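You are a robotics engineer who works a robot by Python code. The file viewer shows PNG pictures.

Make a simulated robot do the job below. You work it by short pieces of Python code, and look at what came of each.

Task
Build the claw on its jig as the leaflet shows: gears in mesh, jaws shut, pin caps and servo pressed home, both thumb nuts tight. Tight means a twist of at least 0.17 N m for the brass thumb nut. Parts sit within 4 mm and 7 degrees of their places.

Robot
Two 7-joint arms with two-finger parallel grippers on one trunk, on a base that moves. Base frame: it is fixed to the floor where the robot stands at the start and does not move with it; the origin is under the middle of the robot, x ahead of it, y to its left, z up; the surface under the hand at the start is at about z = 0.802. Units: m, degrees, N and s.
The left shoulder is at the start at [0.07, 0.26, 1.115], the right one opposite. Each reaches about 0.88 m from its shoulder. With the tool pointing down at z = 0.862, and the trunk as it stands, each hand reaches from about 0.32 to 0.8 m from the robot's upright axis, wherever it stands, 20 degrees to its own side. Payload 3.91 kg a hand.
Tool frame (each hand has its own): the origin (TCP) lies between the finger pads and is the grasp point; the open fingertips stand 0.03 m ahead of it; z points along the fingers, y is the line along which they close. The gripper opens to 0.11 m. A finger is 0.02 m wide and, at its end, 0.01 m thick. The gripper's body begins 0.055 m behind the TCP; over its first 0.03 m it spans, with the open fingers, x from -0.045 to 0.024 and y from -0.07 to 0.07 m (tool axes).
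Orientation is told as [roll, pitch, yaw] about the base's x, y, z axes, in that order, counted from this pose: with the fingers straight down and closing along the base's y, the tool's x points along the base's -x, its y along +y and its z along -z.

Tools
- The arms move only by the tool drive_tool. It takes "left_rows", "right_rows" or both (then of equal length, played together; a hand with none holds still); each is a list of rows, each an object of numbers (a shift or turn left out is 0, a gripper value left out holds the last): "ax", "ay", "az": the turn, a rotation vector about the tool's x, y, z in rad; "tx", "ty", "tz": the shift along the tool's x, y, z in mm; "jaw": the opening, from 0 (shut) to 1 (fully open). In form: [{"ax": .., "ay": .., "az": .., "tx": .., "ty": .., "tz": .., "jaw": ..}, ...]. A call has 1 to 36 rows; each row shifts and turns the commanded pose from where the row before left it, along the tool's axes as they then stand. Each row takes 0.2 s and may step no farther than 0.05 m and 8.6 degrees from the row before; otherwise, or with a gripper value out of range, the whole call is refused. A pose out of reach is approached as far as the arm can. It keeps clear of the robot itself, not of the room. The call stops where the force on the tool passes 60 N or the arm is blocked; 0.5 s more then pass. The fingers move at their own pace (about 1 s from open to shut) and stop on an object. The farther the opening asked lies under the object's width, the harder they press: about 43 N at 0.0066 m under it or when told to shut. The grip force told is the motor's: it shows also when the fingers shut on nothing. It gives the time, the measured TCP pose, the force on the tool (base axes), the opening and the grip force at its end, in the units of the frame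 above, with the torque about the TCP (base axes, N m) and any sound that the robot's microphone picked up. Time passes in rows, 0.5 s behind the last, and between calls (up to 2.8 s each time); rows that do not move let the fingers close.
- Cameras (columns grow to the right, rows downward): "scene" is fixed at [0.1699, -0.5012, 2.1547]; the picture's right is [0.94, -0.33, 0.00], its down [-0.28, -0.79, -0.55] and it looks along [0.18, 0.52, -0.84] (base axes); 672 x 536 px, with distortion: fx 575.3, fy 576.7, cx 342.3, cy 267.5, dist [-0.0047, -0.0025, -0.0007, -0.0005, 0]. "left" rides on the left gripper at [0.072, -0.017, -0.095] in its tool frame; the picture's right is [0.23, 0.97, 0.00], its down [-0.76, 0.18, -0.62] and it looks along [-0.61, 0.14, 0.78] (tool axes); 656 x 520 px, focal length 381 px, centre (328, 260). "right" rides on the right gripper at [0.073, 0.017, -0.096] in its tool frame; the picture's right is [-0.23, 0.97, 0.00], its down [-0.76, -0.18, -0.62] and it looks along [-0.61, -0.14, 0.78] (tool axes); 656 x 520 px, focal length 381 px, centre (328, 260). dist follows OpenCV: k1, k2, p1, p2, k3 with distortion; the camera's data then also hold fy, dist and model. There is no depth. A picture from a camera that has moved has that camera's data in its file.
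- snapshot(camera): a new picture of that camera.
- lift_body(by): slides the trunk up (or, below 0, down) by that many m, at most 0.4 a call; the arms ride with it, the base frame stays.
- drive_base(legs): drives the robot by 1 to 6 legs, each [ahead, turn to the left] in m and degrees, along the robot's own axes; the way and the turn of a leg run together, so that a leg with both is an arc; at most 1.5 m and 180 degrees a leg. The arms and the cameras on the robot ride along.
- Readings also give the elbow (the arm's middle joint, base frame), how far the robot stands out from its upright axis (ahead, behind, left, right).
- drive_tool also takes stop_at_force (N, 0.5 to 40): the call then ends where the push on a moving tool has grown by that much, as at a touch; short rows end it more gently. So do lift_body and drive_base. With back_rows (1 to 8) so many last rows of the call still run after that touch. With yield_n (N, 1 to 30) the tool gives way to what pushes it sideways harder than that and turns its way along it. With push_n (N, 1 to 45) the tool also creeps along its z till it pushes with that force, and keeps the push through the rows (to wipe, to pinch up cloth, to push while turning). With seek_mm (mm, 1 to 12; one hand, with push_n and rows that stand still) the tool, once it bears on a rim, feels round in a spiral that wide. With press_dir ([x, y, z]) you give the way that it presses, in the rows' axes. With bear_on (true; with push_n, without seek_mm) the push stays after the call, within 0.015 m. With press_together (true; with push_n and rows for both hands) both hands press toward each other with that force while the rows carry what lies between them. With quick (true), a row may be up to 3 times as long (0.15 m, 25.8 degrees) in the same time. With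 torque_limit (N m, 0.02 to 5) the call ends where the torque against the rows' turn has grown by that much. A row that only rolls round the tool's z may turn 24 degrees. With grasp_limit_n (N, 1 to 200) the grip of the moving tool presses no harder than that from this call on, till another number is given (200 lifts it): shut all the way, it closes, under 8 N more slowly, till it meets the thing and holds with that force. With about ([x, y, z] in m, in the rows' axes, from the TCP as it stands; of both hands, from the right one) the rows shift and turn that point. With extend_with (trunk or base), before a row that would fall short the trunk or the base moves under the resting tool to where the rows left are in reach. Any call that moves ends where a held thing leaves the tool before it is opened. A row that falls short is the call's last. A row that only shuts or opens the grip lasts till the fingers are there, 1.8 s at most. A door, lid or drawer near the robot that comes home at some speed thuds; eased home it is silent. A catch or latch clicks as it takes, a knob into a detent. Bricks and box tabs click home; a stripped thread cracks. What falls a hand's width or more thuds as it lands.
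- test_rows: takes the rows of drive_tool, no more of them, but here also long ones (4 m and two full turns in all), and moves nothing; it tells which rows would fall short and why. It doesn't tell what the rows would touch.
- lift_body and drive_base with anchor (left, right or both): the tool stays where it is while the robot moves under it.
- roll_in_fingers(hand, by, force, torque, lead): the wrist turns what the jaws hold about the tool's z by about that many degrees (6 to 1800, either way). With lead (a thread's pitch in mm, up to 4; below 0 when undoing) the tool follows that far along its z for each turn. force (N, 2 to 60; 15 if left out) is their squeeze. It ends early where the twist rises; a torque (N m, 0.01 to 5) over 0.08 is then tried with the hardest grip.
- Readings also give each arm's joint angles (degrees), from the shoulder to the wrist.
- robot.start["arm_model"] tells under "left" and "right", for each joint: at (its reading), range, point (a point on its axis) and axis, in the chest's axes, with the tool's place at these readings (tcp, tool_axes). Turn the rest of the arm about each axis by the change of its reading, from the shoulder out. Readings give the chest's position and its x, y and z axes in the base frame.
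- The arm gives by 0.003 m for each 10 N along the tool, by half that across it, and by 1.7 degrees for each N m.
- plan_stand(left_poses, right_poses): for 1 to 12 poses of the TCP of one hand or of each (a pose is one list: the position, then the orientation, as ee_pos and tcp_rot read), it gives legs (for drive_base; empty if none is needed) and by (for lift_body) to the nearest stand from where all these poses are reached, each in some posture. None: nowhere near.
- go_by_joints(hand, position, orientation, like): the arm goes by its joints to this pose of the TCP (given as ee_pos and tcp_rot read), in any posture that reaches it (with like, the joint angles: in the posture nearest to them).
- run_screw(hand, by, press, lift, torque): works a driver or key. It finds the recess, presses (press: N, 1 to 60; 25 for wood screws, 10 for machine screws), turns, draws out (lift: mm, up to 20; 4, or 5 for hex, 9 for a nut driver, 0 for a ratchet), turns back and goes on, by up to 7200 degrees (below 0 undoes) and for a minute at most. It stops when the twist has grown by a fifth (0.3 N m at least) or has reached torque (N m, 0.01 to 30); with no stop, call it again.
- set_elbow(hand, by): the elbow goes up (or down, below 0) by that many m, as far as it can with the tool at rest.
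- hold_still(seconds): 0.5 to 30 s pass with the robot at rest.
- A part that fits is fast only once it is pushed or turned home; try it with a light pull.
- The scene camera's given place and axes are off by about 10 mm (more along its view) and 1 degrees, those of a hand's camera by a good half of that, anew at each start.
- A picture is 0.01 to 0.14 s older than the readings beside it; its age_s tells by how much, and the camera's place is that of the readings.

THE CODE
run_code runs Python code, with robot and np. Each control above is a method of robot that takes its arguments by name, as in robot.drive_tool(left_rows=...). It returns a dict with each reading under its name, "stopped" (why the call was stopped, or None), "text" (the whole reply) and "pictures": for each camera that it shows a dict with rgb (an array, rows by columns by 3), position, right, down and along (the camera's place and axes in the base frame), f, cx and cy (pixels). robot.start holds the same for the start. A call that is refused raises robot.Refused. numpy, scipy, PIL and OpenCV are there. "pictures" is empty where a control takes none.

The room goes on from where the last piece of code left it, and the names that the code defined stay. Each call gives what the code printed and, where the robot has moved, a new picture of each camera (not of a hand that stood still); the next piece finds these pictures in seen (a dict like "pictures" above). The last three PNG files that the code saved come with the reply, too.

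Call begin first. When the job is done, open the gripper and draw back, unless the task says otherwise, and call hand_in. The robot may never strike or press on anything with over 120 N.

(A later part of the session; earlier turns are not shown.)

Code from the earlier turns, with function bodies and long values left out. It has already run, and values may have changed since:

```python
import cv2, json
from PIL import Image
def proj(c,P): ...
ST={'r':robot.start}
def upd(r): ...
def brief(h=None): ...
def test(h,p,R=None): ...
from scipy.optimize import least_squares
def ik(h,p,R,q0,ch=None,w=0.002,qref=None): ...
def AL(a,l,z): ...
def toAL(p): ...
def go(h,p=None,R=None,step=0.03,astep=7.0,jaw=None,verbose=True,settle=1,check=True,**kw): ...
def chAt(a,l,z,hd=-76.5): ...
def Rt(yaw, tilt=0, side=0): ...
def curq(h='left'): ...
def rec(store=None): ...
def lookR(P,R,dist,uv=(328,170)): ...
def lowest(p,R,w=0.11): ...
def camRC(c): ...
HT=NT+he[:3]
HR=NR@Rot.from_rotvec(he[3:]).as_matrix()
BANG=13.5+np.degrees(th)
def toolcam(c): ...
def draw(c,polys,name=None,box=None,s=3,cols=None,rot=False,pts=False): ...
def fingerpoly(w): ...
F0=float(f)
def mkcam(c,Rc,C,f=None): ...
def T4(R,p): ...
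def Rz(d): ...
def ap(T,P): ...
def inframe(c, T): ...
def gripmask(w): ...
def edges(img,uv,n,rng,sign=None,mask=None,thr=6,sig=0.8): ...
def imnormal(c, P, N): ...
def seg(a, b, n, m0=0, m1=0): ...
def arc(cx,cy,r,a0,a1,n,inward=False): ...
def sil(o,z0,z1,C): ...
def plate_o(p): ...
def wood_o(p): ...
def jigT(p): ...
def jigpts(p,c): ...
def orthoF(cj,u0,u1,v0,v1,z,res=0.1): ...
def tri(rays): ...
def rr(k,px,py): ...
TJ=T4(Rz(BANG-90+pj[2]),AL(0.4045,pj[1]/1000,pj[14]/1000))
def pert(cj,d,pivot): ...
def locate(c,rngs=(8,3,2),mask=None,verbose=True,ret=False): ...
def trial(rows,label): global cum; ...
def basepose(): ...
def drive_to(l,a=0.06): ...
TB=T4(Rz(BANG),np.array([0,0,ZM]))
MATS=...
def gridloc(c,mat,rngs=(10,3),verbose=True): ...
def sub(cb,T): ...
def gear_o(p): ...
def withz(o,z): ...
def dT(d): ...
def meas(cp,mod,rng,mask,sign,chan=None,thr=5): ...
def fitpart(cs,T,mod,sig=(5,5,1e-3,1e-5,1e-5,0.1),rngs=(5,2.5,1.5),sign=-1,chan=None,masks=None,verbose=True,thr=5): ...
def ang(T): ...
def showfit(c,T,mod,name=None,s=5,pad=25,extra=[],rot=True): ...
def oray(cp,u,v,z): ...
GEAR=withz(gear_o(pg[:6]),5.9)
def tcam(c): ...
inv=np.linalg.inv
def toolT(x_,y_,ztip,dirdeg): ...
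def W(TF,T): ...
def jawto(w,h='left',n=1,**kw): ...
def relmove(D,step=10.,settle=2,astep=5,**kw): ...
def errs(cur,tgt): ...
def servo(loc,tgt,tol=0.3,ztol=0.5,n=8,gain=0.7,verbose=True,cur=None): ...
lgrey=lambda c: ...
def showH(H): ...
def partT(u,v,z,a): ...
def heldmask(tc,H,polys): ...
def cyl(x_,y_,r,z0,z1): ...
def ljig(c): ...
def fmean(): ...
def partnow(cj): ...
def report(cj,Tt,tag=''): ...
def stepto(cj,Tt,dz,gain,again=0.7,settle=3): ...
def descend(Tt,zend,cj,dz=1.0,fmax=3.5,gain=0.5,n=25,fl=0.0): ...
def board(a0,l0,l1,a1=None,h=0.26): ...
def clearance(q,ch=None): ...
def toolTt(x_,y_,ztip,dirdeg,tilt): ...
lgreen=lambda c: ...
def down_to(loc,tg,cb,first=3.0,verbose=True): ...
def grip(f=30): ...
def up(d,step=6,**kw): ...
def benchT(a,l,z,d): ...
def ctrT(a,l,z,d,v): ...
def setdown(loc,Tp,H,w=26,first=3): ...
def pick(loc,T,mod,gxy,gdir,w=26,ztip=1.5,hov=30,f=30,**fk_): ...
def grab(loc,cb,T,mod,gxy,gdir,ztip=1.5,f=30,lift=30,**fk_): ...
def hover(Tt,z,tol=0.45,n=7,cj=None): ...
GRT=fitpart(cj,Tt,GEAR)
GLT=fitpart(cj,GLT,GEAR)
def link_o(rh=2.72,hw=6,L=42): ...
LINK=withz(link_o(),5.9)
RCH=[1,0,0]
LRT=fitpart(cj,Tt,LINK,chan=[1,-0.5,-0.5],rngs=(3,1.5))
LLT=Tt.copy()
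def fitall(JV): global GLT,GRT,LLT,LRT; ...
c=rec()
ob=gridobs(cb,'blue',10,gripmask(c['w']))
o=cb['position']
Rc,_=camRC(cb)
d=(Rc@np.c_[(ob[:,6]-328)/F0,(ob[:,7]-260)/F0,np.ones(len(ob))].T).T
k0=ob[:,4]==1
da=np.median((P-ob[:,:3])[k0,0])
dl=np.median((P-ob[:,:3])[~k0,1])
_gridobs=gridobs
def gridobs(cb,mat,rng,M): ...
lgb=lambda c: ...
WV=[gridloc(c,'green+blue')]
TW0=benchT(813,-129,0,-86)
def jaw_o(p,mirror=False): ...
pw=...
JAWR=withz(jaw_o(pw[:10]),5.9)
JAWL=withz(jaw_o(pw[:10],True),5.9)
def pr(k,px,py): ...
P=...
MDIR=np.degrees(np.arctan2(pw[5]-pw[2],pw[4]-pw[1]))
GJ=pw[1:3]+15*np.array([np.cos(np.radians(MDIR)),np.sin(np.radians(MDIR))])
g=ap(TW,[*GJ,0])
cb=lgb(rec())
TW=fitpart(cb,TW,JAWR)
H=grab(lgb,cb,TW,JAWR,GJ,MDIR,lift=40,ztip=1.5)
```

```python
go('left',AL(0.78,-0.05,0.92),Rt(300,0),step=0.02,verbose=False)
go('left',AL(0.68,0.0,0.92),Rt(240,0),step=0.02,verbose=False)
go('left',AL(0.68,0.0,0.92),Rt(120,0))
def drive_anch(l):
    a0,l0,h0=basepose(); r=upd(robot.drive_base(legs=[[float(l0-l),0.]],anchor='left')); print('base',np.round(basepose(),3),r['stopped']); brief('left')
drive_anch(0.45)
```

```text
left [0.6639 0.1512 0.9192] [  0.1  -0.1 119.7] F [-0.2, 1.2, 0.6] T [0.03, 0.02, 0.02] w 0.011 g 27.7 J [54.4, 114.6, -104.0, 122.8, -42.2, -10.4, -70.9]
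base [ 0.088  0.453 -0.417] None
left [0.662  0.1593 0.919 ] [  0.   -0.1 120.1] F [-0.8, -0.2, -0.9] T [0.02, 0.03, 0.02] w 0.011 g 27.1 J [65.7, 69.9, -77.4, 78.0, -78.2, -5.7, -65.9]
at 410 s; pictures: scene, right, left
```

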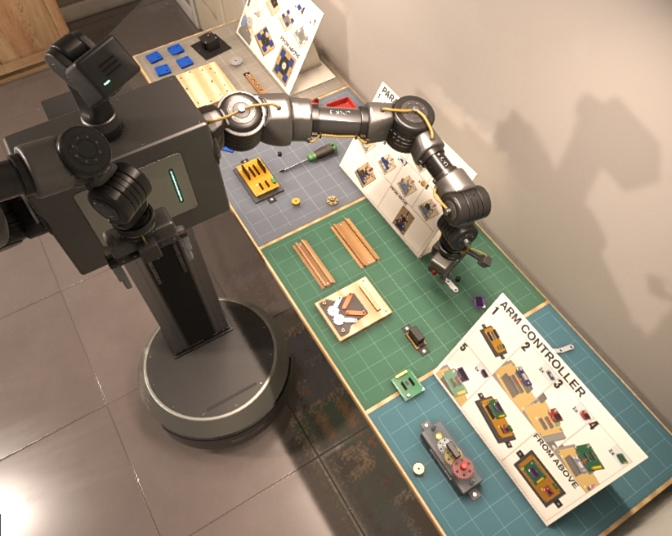

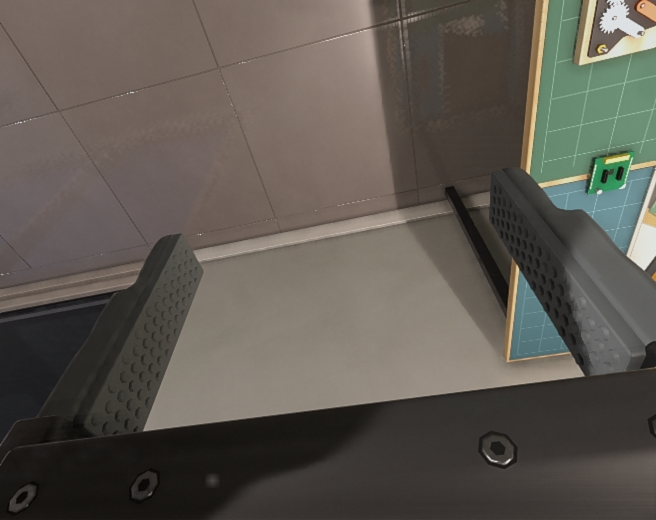

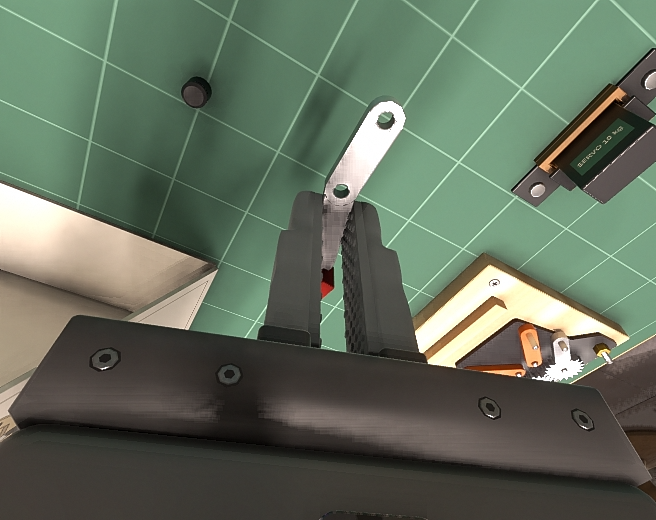

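```python
def jawT(GT,LT,mirror):
    A=ap(GT,[0,42,0]);B=ap(LT,[0,42,0]); m=np.array([pw[1]*(-1 if mirror else 1),pw[2],0])
    a=np.degrees(np.arctan2((B-A)[1],(B-A)[0])-np.arctan2(m[1],m[0])); R=Rz(a); o=(A+B)/2-R@m/2; return T4(R,[o[0],o[1],6])
def jawP(mirror):
    s=np.array([-1 if mirror else 1,1,1])
    return [P*s for P in [np.vstack([cyl(0,0,6.5,0,6),cyl(-6,30,6.5,0,6)]),np.vstack([cyl(-6,30,6,0,6),cyl(-22,61.5,6,0,6)]),np.vstack([cyl(-25,63,8,0,15),cyl(-25,88,8,0,15)])]]
def raised(T,z): T=T.copy(); T[2,3]=z; return T
Tt=jawT(GRT,LRT,False); print(Tt[:3,3],ang(Tt))
go('left',*W(TJ,raised(Tt,60)@inv(H)),settle=2,step=0.02)
go('left',*W(TJ,raised(Tt,36)@inv(H)),settle=3)
c=rec(); HM=heldmask(tcam(c),H,jawP(False)); cj=locate(c,mask=HM)
H1=fitpart(tcam(c),H,JAWR,rngs=(1.5,1)); showH(H1)
MM=[gripmask(c['w'])|HM]
for T,m,kw in [(GRT,GEAR,{}),(LRT,LINK,dict(chan=RCH))]:
    T=fitpart(cj,T,m,masks=MM,rngs=(2,1),**kw); print(ap(T,[0,42,0]))
```

```text
[39.1361 34.3228  6.    ] -0.0688809776361572
left [0.4552 0.1718 0.9125] [-0.1  0.  39.5] F [0.9, 0.1, 0.0] T [0.0, -0.03, 0.01] w 0.011 g 27.6 J [78.3, 62.8, -101.2, 119.1, -73.3, -15.2, -98.3]
left [0.4535 0.1707 0.8911] [-0.1  0.  39.5] F [-0.3, -0.2, -0.1] T [0.01, 0.0, 0.0] w 0.011 g 27.1 J [75.2, 61.9, -101.7, 116.6, -70.4, -17.2, -100.5]
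loc corr [ 0.2  -0.09  0.12] [0.01 0.02 0.04] n 176 671 med 0.043
fit d [ 0.01 -0.05 -0.  ] [-0.   -0.   -0.12] n [100] med px 0.276
in tool [44.16  7.98 31.88] rot [-0.1   0.18 26.92]
fit d [-0.05  0.04 -0.  ] [ 0. -0.  0.] n [164] med px 0.149
[39.1864 34.0197  0.    ]
fit d [-0.01  0.1  -0.  ] [-0.    0.    0.02] n [78] med px 0.092
[33.1838 64.7017  0.    ]
at 414 s; pictures: scene, left
```

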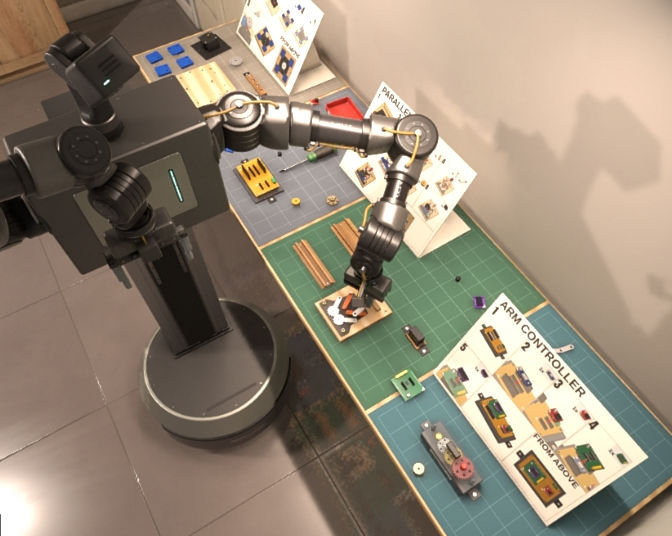

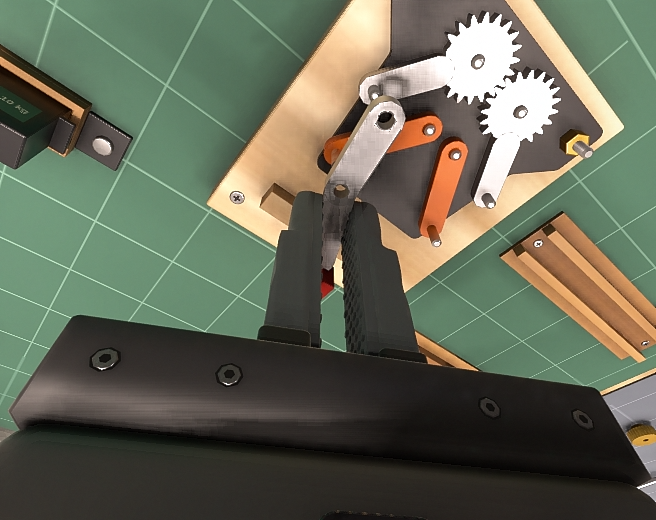

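```python
cj=hover(Tt,21.5,cj=cj)
cj=descend(Tt,15.5,cj,gain=0.3,fmax=2.5)
draw(cj,[],'a.png',(280,60,480,270),4,rot=True);
```

```text
hover z 37.75 exy [-0.21  1.44] ea [0.16 0.05 0.03] F [ 0.2  0.1 -0.6] M [0.01, 0.0, 0.0]
hover z 24.88 exy [-0.37 -0.09] ea [0.17 0.05 0.  ] F [ 0.2  0.  -0.1] M [0.0, 0.01, -0.03]
hover z 23.25 exy [-0.95 -0.63] ea [-0.5  -0.11  0.01] F [-0.3  0.  -0. ] M [0.03, -0.01, 0.0]
hover z 21.49 exy [-1.07 -1.11] ea [-0.06 -0.37 -0.02] F [-0.3 -0.  -0.1] M [-0.01, -0.02, 0.0]
hover z 21.56 exy [-0.62 -0.38] ea [0.22 0.05 0.  ] F [ 0.3  0.2 -0.3] M [-0.02, -0.01, -0.01]
hover z 22.28 exy [-0.18  0.25] ea [ 0.22  0.04 -0.02] F [ 0.1 -0.3 -0.3] M [0.0, 0.0, 0.02]
down z 20.44 exy [0.08 1.14] ea [-0.44 -0.12  0.01] F [ 0.  -0.2 -0.4] M [0.0, 0.01, -0.02]
down z 19.54 exy [-0.01  0.62] ea [-0.18  0.31 -0.02] F [-0.2  0.1 -0.2] M [-0.02, -0.02, 0.02]
down z 19.23 exy [-0.44  0.22] ea [ 0.26  0.03 -0.02] F [ 0.1  0.1 -0.4] M [-0.03, 0.02, -0.01]
down z 17.92 exy [-0.51  0.06] ea [ 0.26  0.03 -0.02] F [-0.4  0.4  0. ] M [0.01, 0.0, -0.02]
down z 16.5 exy [ 0.41 -0.48] ea [-0.39 -0.14 -0.03] F [-0.2  0.2 -0.2] M [0.03, -0.03, 0.01]
down z 15.25 exy [ 0.33 -0.4 ] ea [ 0.35  0.05 -0.02] F [ 0.   0.  -0.4] M [0.04, -0.03, 0.03]
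at 425 s; pictures: scene, left, a.png
```

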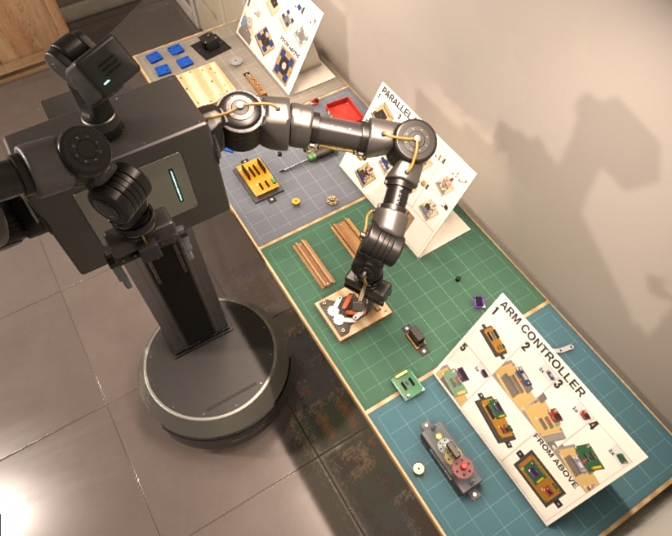

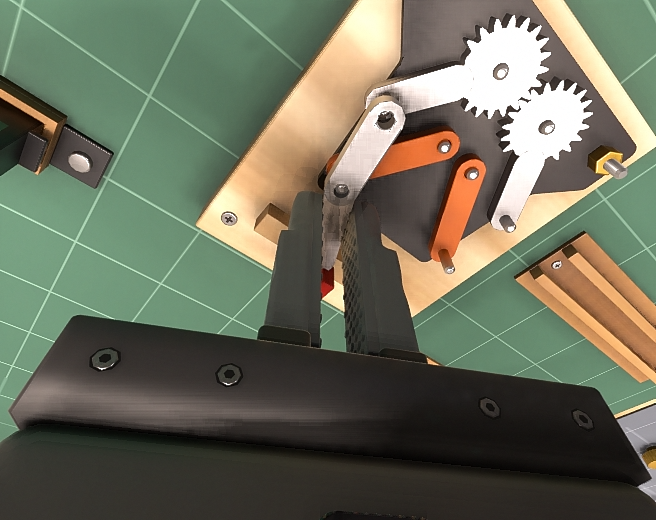

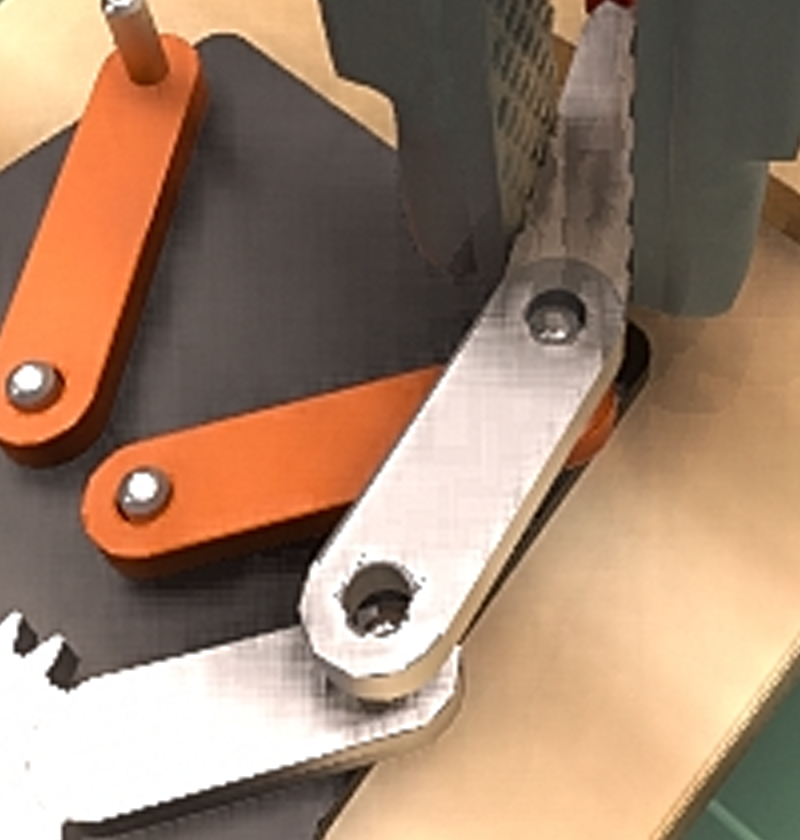

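```python
cj=descend(Tt,6.2,cj,gain=0.3,fmax=2.5)
draw(cj,[],'a.png',(280,60,480,270),4,rot=True);
```

```text
down z 14.5 exy [ 0.1  -0.37] ea [-0.38 -0.14 -0.01] F [ 0.1 -0.  -0.3] M [0.02, -0.02, -0.01]
down z 13.64 exy [0.53 0.31] ea [ 0.   -0.07  0.01] F [ 0.3  0.2 -0.4] M [0.01, -0.02, -0.04]
down z 12.29 exy [ 0.56 -0.06] ea [ 0.01 -0.06  0.01] F [-0.   0.1 -0.2] M [0.02, -0.02, 0.0]
down z 12.06 exy [-0.49  0.47] ea [ 0.01 -0.06  0.01] F [ 0.1 -0.  -0.2] M [0.0, 0.03, 0.04]
down z 10.75 exy [ 0.34 -0.3 ] ea [-0.   -0.06 -0.01] F [-0.  -0.5 -0.3] M [0.0, 0.01, 0.02]
down z 10.78 exy [ 0.29 -0.28] ea [ 0.01 -0.06  0.  ] F [-0.1 -0.2 -0.4] M [-0.01, 0.04, 0.04]
down z 8.95 exy [0.42 0.08] ea [-0.01 -0.04  0.01] F [ 0.1  0.  -0.8] M [-0.01, 0.03, 0.0]
down z 7.64 exy [-0.51  0.52] ea [ 0.   -0.05  0.01] F [-0.1  0.  -0. ] M [-0.01, -0.01, -0.02]
down z 7.1 exy [-0.01 -0.44] ea [ 0.   -0.06 -0.01] F [-0.   0.4 -0.1] M [0.0, 0.06, -0.02]
down z 6.55 exy [0.24 0.13] ea [ 0.17  0.36 -0.02] F [0.2 0.1 0.7] M [0.01, -0.02, -0.02]
down z 6.09 exy [-0.69  0.42] ea [-0.08 -0.09 -0.03] F [-0.1  0.2  0.1] M [0.01, 0.02, 0.02]
at 435 s; pictures: scene, left, a.png
```

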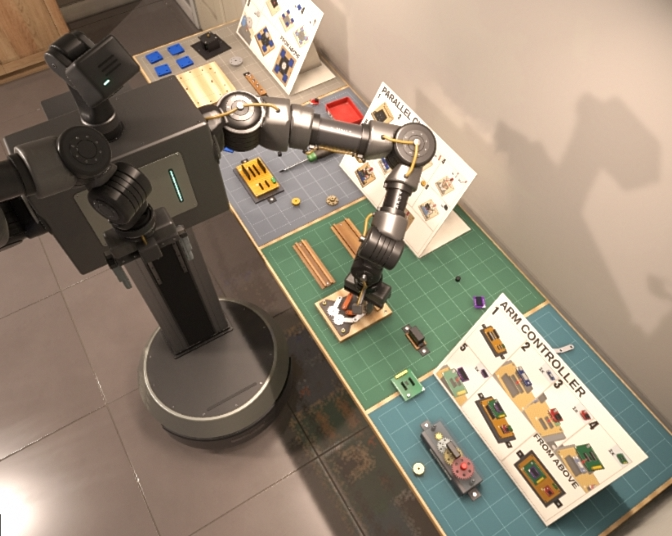

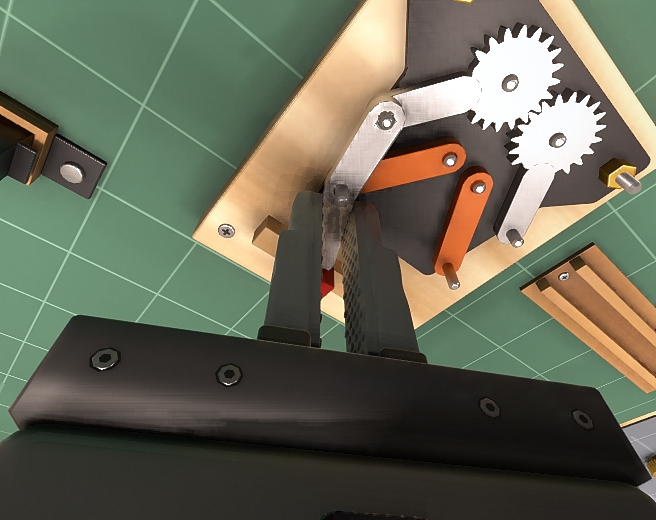

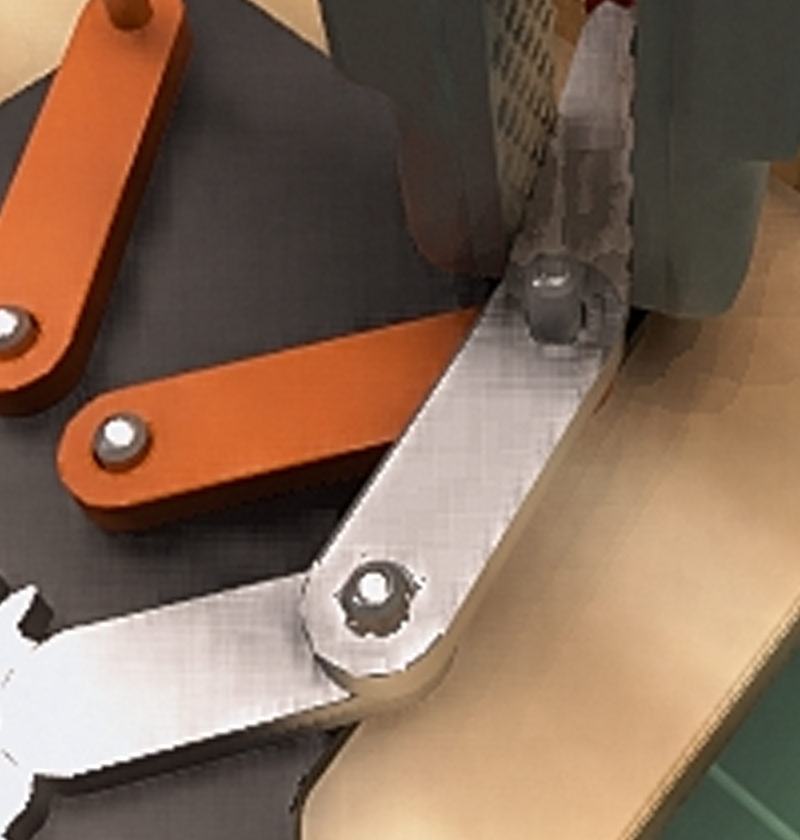

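```python
jawto(20); up(20,step=4); up(25)
cj=locate(rec()); WRT=fitpart(cj,Tt,JAWR,sig=(2,2,1,0.02,0.02,0.05)); print(WRT[:3,3],ang(WRT),WRT[2,:3])
draw(cj,[],'a.png',(180,0,620,300),2.5,rot=True);
TWL=fitpart(WV[0],benchT(879,-298,0,180),JAWL,rngs=(5,3,1.5)); print(TWL[:3,3],ang(TWL)+90)
GJL=GJ*[-1,1]; MDL=180-MDIR
g=ap(TWL,[*GJL,0])
for a_,l_ in [(0.088,0.0),(0.088,-0.05),(0.13,0.03),(0.13,-0.03)]:
    for zt in (1.5,60):
        p,R=W(TB,toolT(g[0],g[1],zt,ang(TWL)+MDL+180)); ch=chAt(a_,l_,1.30,BANG-90)
        q0=np.array([62,83,-107,65,-46,14,140.]); q,e=ik('left',p,R,q0,ch,w=1e-3,qref=q0); print(a_,l_,zt,q.round(),round(e,4),{k:float(v) for k,v in clearance(q,ch).items()})
```

```text
loc corr [-0.22 -0.22  0.66] [-0.07 -0.09 -0.01] n 164 795 med 0.051
fit d [ 1.06 -0.72  1.04] [-1.57 -0.87  0.47] n [137] med px 0.184
[40.1908 33.6026  7.0358] 0.41028379055053665 [ 0.0152 -0.0274  0.9995]
fit d [ 1.27  0.71 -0.  ] [ 0.    0.   -0.91] n [171] med px 0.148
[ 878.2931 -296.7261   -0.    ] 179.0893713412812
0.088 0.0 1.5 [  60.   82. -107.   65.  -45.   14.  142.] 0.0 {'upper': 0.193, 'fore': 0.111, 'hand': 0.15, 'cam': 0.117, 'wall': 0.1}
0.088 0.0 60 [  68.   88. -102.   71.  -57.   10.  138.] 0.0 {'upper': 0.225, 'fore': 0.136, 'hand': 0.145, 'cam': 0.087, 'wall': 0.1}
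0.088 -0.05 1.5 [  58.   87. -110.   72.  -39.   13.  143.] 0.0 {'upper': 0.208, 'fore': 0.116, 'hand': 0.15, 'cam': 0.117, 'wall': 0.1}
0.088 -0.05 60 [  64.   94. -103.   78.  -52.    9.  139.] 0.0 {'upper': 0.237, 'fore': 0.138, 'hand': 0.145, 'cam': 0.087, 'wall': 0.1}
0.13 0.03 1.5 [  63.   80. -106.   72.  -48.    8.  147.] 0.0 {'upper': 0.205, 'fore': 0.125, 'hand': 0.15, 'cam': 0.117, 'wall': 0.1}
0.13 0.03 60 [  70.   86. -101.   78.  -59.    5.  146.] 0.0 {'upper': 0.234, 'fore': 0.143, 'hand': 0.145, 'cam': 0.087, 'wall': 0.1}
0.13 -0.03 1.5 [  60.   88. -108.   80.  -42.    6.  148.] 0.0 {'upper': 0.217, 'fore': 0.13, 'hand': 0.15, 'cam': 0.117, 'wall': 0.1}
0.13 -0.03 60 [  66.   94. -102.   86.  -54.    4.  146.] 0.0 {'upper': 0.242, 'fore': 0.145, 'hand': 0.145, 'cam': 0.087, 'wall': 0.1}
at 439 s; pictures: scene, left, a.png
```

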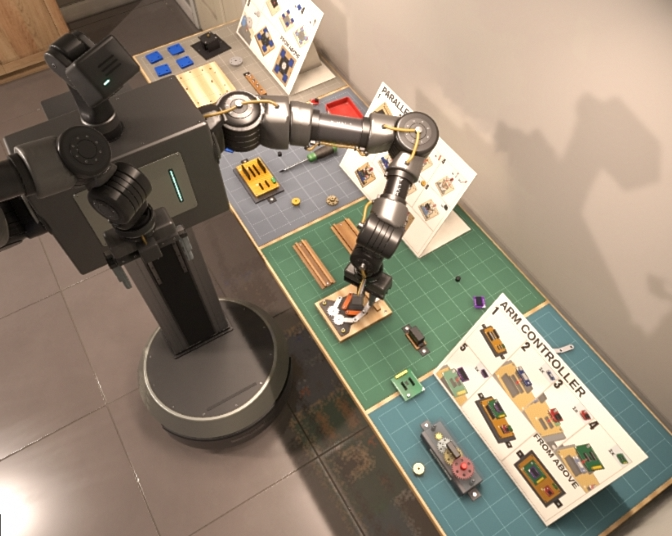

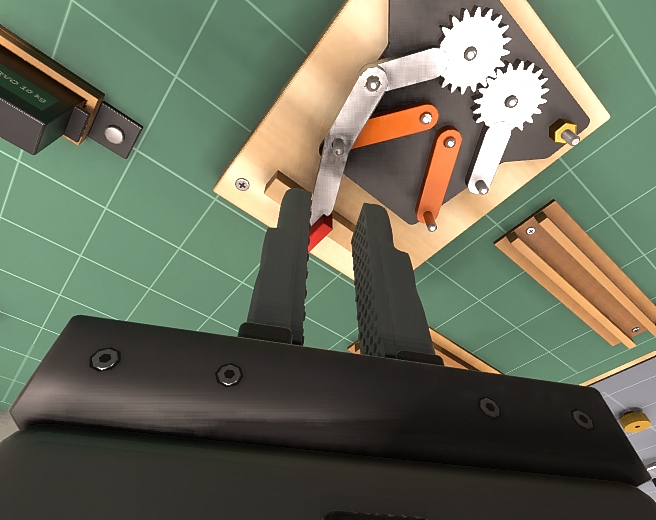

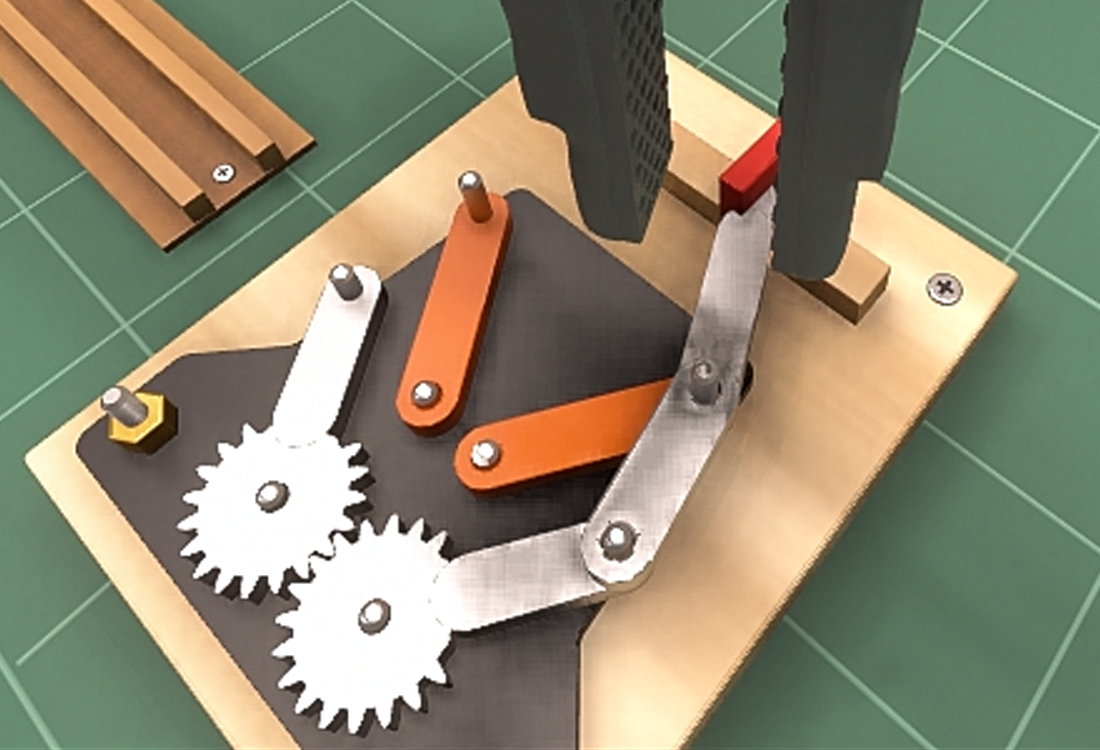

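```python
go('left',AL(0.55,0.04,0.93),Rt(80,0),verbose=False)
go('left',AL(0.68,0.0,0.92),Rt(150,0),verbose=False)
drive_anch(0.2)
go('left',AL(0.70,0.0,0.92),Rt(283,0),verbose=False)
go('left',AL(0.82,-0.12,0.90),Rt(290,0),step=0.02); print(clearance(curq()))
drive_anch(-0.02); print(clearance(curq()),ST['r']['stands out'])
```

```text
base [ 0.084  0.205 -0.417] None
left [0.6614 0.1497 0.9179] [  0.4   0.3 149.7] F [0.5, -0.3, 0.0] T [0.03, -0.02, 0.01] w 0.0198 g 0.1 J [67.5, 105.1, -101.6, 118.1, -57.0, -9.8, -33.3]
left [0.8226 0.0657 0.9005] [ -0.1   0.  -69.8] F [-0.3, -0.1, 0.1] T [0.01, 0.01, 0.02] w 0.0198 g 0.1 J [70.6, 85.5, -98.2, 70.2, -63.3, 7.6, 84.5]
{'upper': np.float64(0.253), 'fore': np.float64(0.14), 'hand': np.float64(0.137), 'cam': np.float64(0.173), 'wall': np.float64(0.117)}
base [ 0.081 -0.02  -0.917] None
left [0.8244 0.0596 0.9011] [  0.1  -0.2 -70. ] F [0.0, 0.2, -0.4] T [-0.02, -0.03, 0.01] w 0.0198 g 0.0 J [70.9, 112.4, -115.8, 90.3, -46.1, 6.8, 76.9]
{'upper': np.float64(0.308), 'fore': np.float64(0.137), 'hand': np.float64(0.134), 'cam': np.float64(0.168), 'wall': np.float64(0.119)} [0.384, 0.284, 0.796, 0.351]
at 461 s; pictures: scene, right, left
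```

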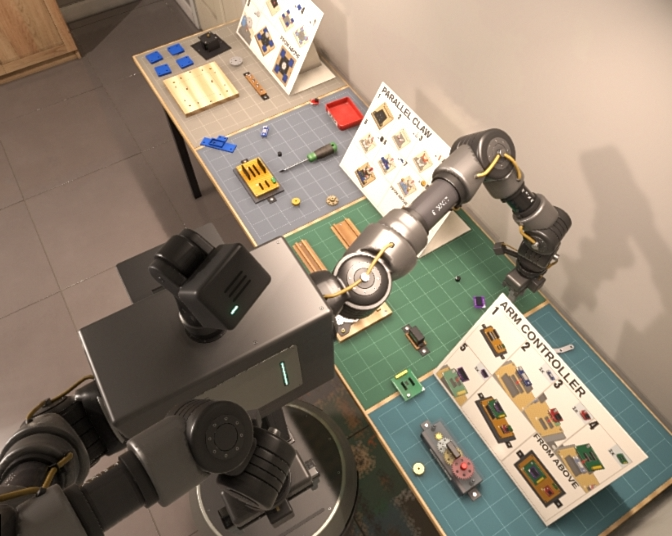

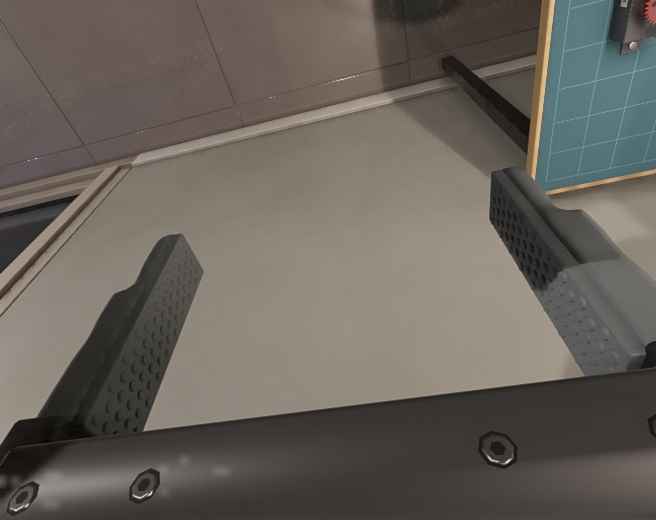

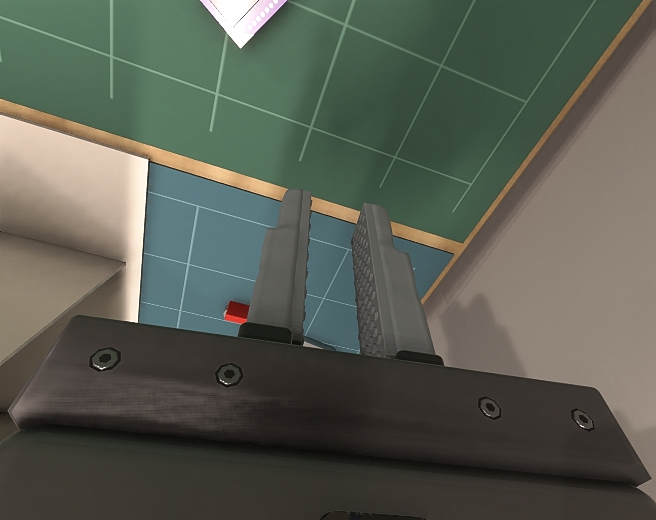

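```python
DL=ang(TWL)+MDL+180; g=ap(TWL,[*GJL,0])
go('left',*W(TB,toolT(822,-230,40,310)),step=0.015,astep=4,jaw=26/110,stop_at_force=8); print(clearance(curq()))
assert not ST['r']['stopped']
go('left',*W(TB,toolT(g[0],g[1],32,DL)),step=0.015,astep=4,settle=3,stop_at_force=8); print(clearance(curq()))
cb=lgb(rec()); TWL=fitpart(cb,TWL,JAWL); print(TWL[:3,3],ang(TWL)+90); showfit(cb,TWL,JAWL,'a.png');
```

```text
left [ 0.8533 -0.0373  0.8706] [ -0.1   0.  -37.4] F [0.5, -0.6, 0.5] T [-0.04, 0.02, 0.02] w 0.0258 g 0.1 J [76.3, 97.8, -119.3, 80.3, -47.7, 8.6, 115.8]
{'upper': np.float64(0.246), 'fore': np.float64(0.121), 'hand': np.float64(0.133), 'cam': np.float64(0.098), 'wall': np.float64(0.112)}
left [ 0.8775 -0.0923  0.8633] [  0.2  -0.1 -14.5] F [-0.4, 0.6, 0.1] T [0.0, -0.03, 0.01] w 0.0258 g 0.1 J [75.8, 88.6, -119.3, 70.5, -48.2, 12.8, 140.4]
{'upper': np.float64(0.217), 'fore': np.float64(0.123), 'hand': np.float64(0.144), 'cam': np.float64(0.1), 'wall': np.float64(0.101)}
fit d [-0.18 -0.08  0.  ] [-0.    0.   -0.34] n [171] med px 0.265
[ 878.3666 -296.9069    0.0001] 178.74441496525773
at 469 s; pictures: scene, left, a.png
```

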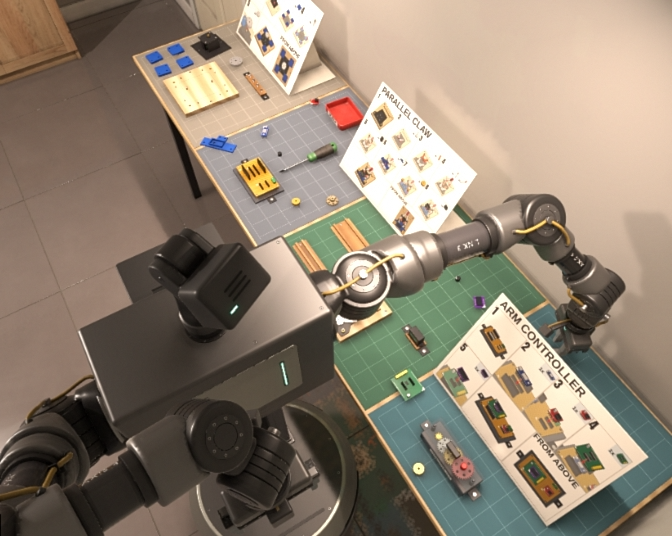

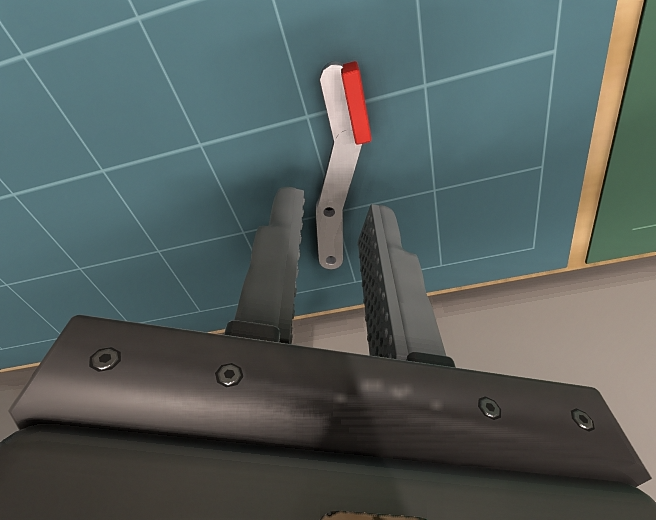

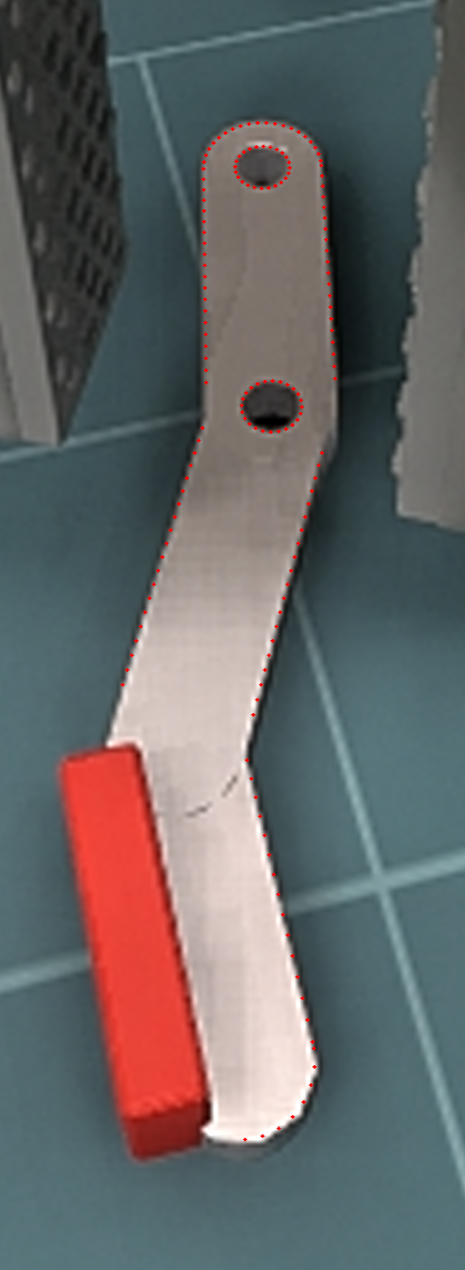

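```python
H=grab(lgb,cb,TWL,JAWL,GJL,MDL+180,lift=35); print(clearance(curq()))
go('left',*W(TB,toolT(822,-230,40,310)),step=0.015,astep=4,stop_at_force=8)
assert not ST['r']['stopped']
go('left',AL(0.81,-0.10,0.90),Rt(290,0),step=0.02); print(clearance(curq()))
```

```text
e [-0.05 -0.22 -3.24] [-0.19  0.08 -0.15] [0.21, 0.21, 0.38]
  e [ 0.18 -1.09  0.04] [ 0.26 -0.17  0.34] [-0.17, -0.09, -0.26]
left [ 0.8773 -0.0892  0.8318] [ -0.4   0.1 -15.5] F [-0.8, 0.3, 0.6] T [-0.06, 0.0, 0.01] w 0.0105 g 26.8 J [69.5, 85.3, -122.0, 67.8, -39.0, 16.1, 143.0]
fit d [-0.31  0.76 -0.  ] [-0.    0.   -0.78] n [23] med px 0.036
in tool [-44.6    7.67  30.84] rot [ -0.22   0.39 153.62]
fit d [-0.13  0.03 -0.  ] [-0.   -0.   -0.12] n [23] med px 0.056
in tool [-44.63   7.54  30.84] rot [ -0.22   0.39 153.74]
{'upper': np.float64(0.22), 'fore': np.float64(0.127), 'hand': np.float64(0.146), 'cam': np.float64(0.098), 'wall': np.float64(0.099)}
left [ 0.8538 -0.0401  0.8721] [  0.1   0.  -37.2] F [-0.3, -0.1, -1.0] T [0.03, 0.01, -0.01] w 0.0105 g 27.6 J [71.9, 97.4, -115.6, 80.6, -47.2, 8.7, 116.8]
left [0.8104 0.083  0.902 ] [  0.1   0.1 -69.7] F [-0.2, 0.5, -0.2] T [0.01, -0.01, 0.03] w 0.0105 g 27.3 J [68.2, 114.7, -117.3, 93.0, -42.5, 6.6, 77.0]
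{'upper': np.float64(0.32), 'fore': np.float64(0.139), 'hand': np.float64(0.137), 'cam': np.float64(0.16), 'wall': np.float64(0.127)}
at 480 s; pictures: scene, left, a.png
```

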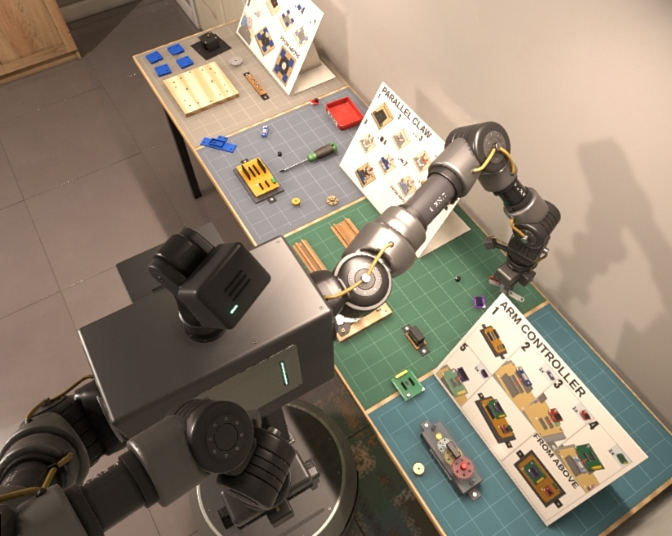

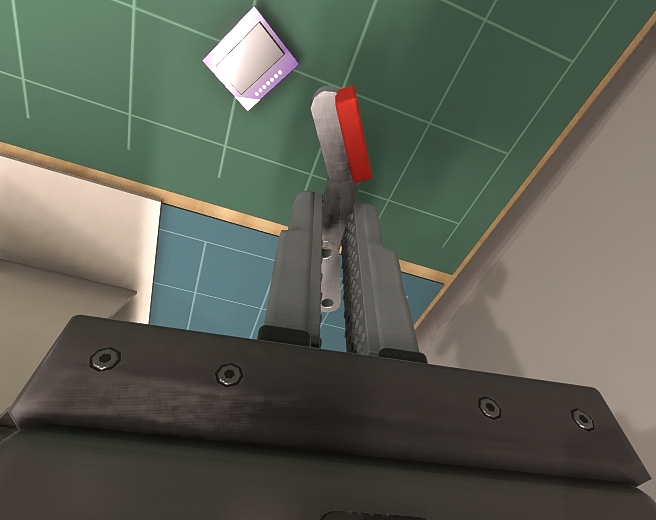

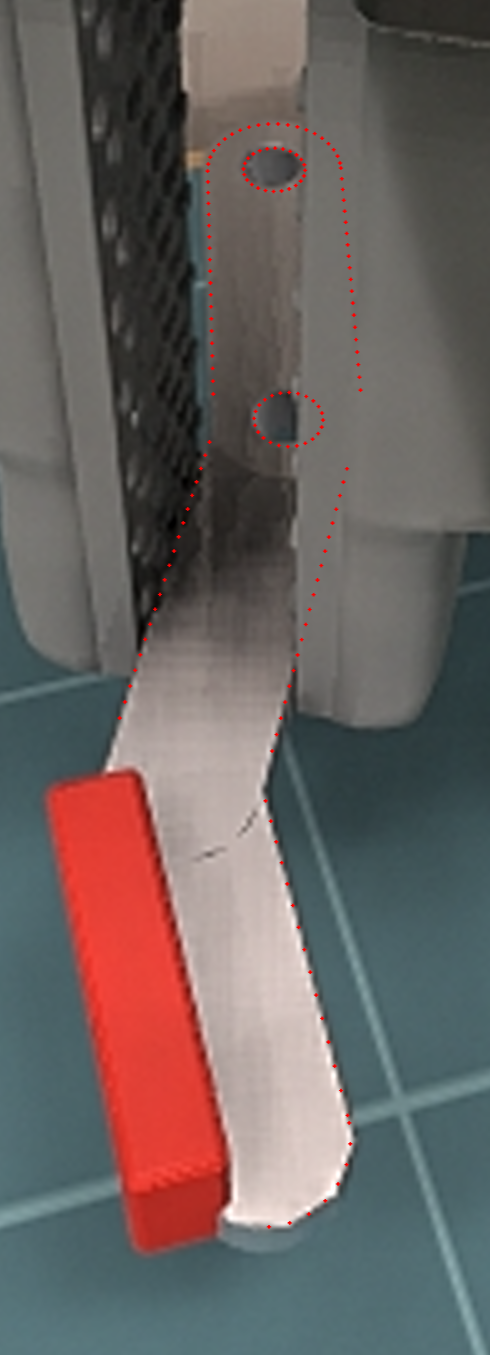

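```python
drive_anch(0.18)
go('left',AL(0.69,0.0,0.92),Rt(260,0),step=0.02,verbose=False)
go('left',AL(0.68,0.0,0.92),Rt(166,0),verbose=False)
drive_anch(0.45)
Tt=jawT(GLT,LLT,True); print(Tt[:3,3],ang(Tt))
go('left',*W(TJ,raised(Tt,60)@inv(H)),settle=2,step=0.02)
go('left',*W(TJ,raised(Tt,38)@inv(H)),settle=3)
def gripmask2(w):
    tc=mkcam({'rgb':None},HR,HT); m=np.zeros((520,656),np.uint8)
    cv2.fillPoly(m,[np.array([(0,318),(20,288),(80,290),(90,310),(560,368),(600,372),(656,440),(656,520),(0,520)])],1)
    for sy in(-1,1):
        P=[(sx*0.0103,sy*(w/2+k*0.012),z) for sx in(-1,1) for k in(0,1) for z in(0.0305,-0.06)]
        cv2.fillConvexPoly(m,cv2.convexHull(np.round(proj(tc,np.array(P))).astype(np.int32)),1)
    return cv2.dilate(m,np.ones((3,3),np.uint8))>0
c=rec(); HM=heldmask(tcam(c),H,jawP(True)); cj=locate(c,mask=HM)
H1=fitpart(tcam(c),H,JAWL,rngs=(1.5,1),masks=[gripmask2(c['w'])],thr=3); showH(H1); showfit(tcam(c),H1,JAWL,'a.png')
MM=[gripmask(c['w'])|HM]
for T,m,kw in [(GLT,GEAR,{}),(LLT,LINK,dict(chan=RCH))]:
    T=fitpart(cj,T,m,masks=MM,rngs=(3,1.5),**kw); print(ang(T),ap(T,[0,42,0]))
```

```text
base [ 0.081  0.172 -1.217] None
left [0.8116 0.0795 0.9001] [  0.1   0.  -69.8] F [-0.2, 0.7, 0.7] T [-0.03, 0.05, -0.01] w 0.0105 g 27.5 J [68.1, 92.2, -100.8, 79.7, -58.0, 6.3, 87.4]
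base [ 0.091  0.448 -1.717] None
left [0.6603 0.1448 0.9218] [  0.1   0.3 165.9] F [-0.1, -0.2, -0.7] T [-0.02, 0.02, 0.03] w 0.0105 g 27.2 J [73.8, 70.7, -90.5, 80.0, -73.3, -2.8, -16.7]
[-39.0854  34.6043   6.    ] -0.6695202804102772
left [0.4447 0.2212 0.9132] [ -0.5  -0.1 166. ] F [0.7, -0.6, -0.3] T [-0.01, 0.0, 0.0] w 0.0105 g 27.5 J [69.7, 68.5, -95.4, 129.3, -75.7, -20.8, 33.0]
left [0.4435 0.221  0.8908] [  0.2   0.5 166. ] F [0.2, -0.4, -0.1] T [0.01, 0.0, 0.0] w 0.0105 g 27.5 J [67.3, 68.0, -95.9, 127.9, -73.4, -23.5, 31.4]
loc corr [-0.19  0.45  0.9 ] [ 0.04  0.06 -0.03] n 127 510 med 0.051
fit d [ 0.36 -0.14  0.  ] [-0.    0.    0.26] n [48] med px 0.181
in tool [-44.6    7.92  30.84] rot [ -0.22   0.39 153.48]
numpy/_core/fromnumeric.py:3860: RuntimeWarning: Mean of empty slice.
  return _methods._mean(a, axis=axis, dtype=dtype,
numpy/_core/_methods.py:144: RuntimeWarning: invalid value encountered in scalar divide
  ret = ret.dtype.type(ret / rcount)
fit d [0. 0. 0.] [0. 0. 0.] n [0] med px nan
35.025290385109706 [-39.1136  34.4711   0.    ]
fit d [0. 0. 0.] [0. 0. 0.] n [0] med px nan
34.81986739026411 [-32.7546  64.5859   0.    ]
at 501 s; pictures: scene, right, left, a.png
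```

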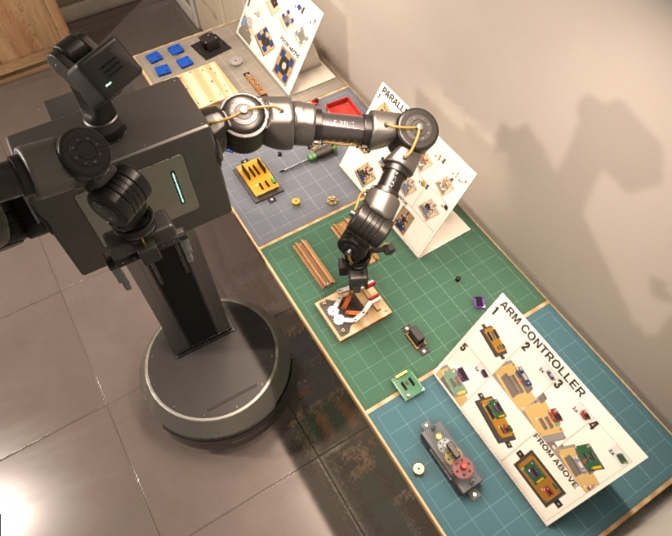

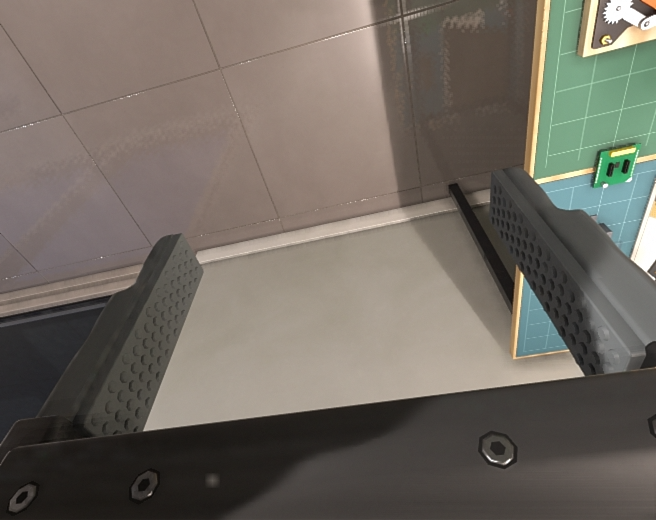

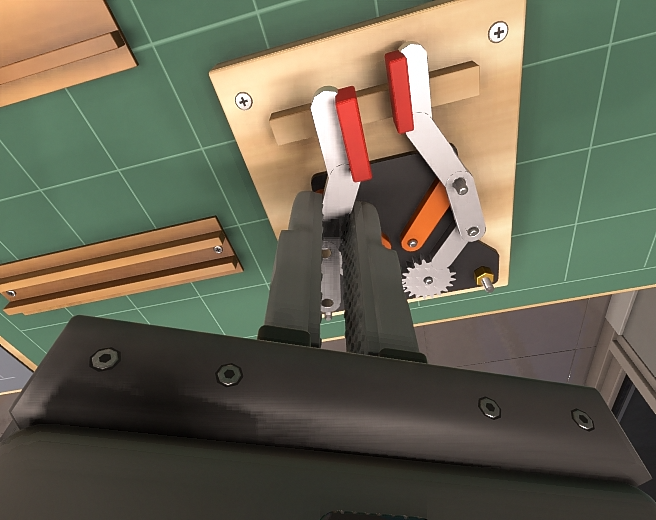

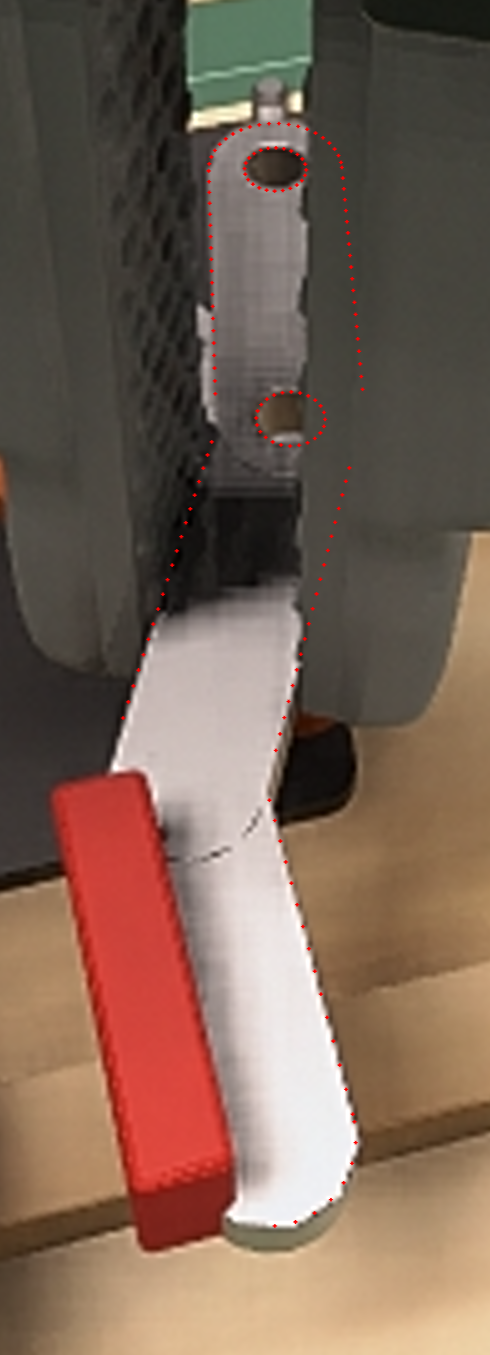

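```python
H=H1; JV=[]
for du,dv in [(-40,-25),(45,-25)]:
    T=raised(Tt,42); T[0,3]+=du; T[1,3]+=dv
    go('left',*W(TJ,T@inv(H)),settle=3,verbose=False); JV.append(locate(rec(),mask=HM))
MM=[gripmask(c['w'])|HM]*2
GLT=fitpart(JV,GLT,GEAR,masks=MM,rngs=(3,1.5)); LLT=fitpart(JV,LLT,LINK,masks=MM,rngs=(2,1),chan=RCH)
for T in (GLT,LLT): print(ang(T),ap(T,[0,42,0]))
Image.fromarray(np.hstack([draw(c_,[ap(GLT,GEAR[:,:3]),ap(LLT,LINK[:,:3])],None,b,3,cols=[(255,0,0),(0,255,255)],pts=True) for c_,b in zip(JV,[(330,80,560,320),(110,80,340,320)])])).save('a.png')
```

```text
loc corr [0.34 0.64 0.23] [-0.   -0.02 -0.04] n 174 418 med 0.036
loc corr [-0.16  0.17 -0.17] [ 0.05  0.01 -0.06] n 147 535 med 0.041
fit d [ 0.05 -0.19 -0.  ] [ 0.   -0.    0.01] n [146, 19] med px 0.117
fit d [ 0.09 -0.21  0.  ] [0.  0.  0.1] n [117, 45] med px 0.116
35.03729252655424 [-38.9722  34.3392   0.    ]
34.92295355002149 [-32.6214  64.4281   0.0001]
at 503 s; pictures: scene, left, a.png
```

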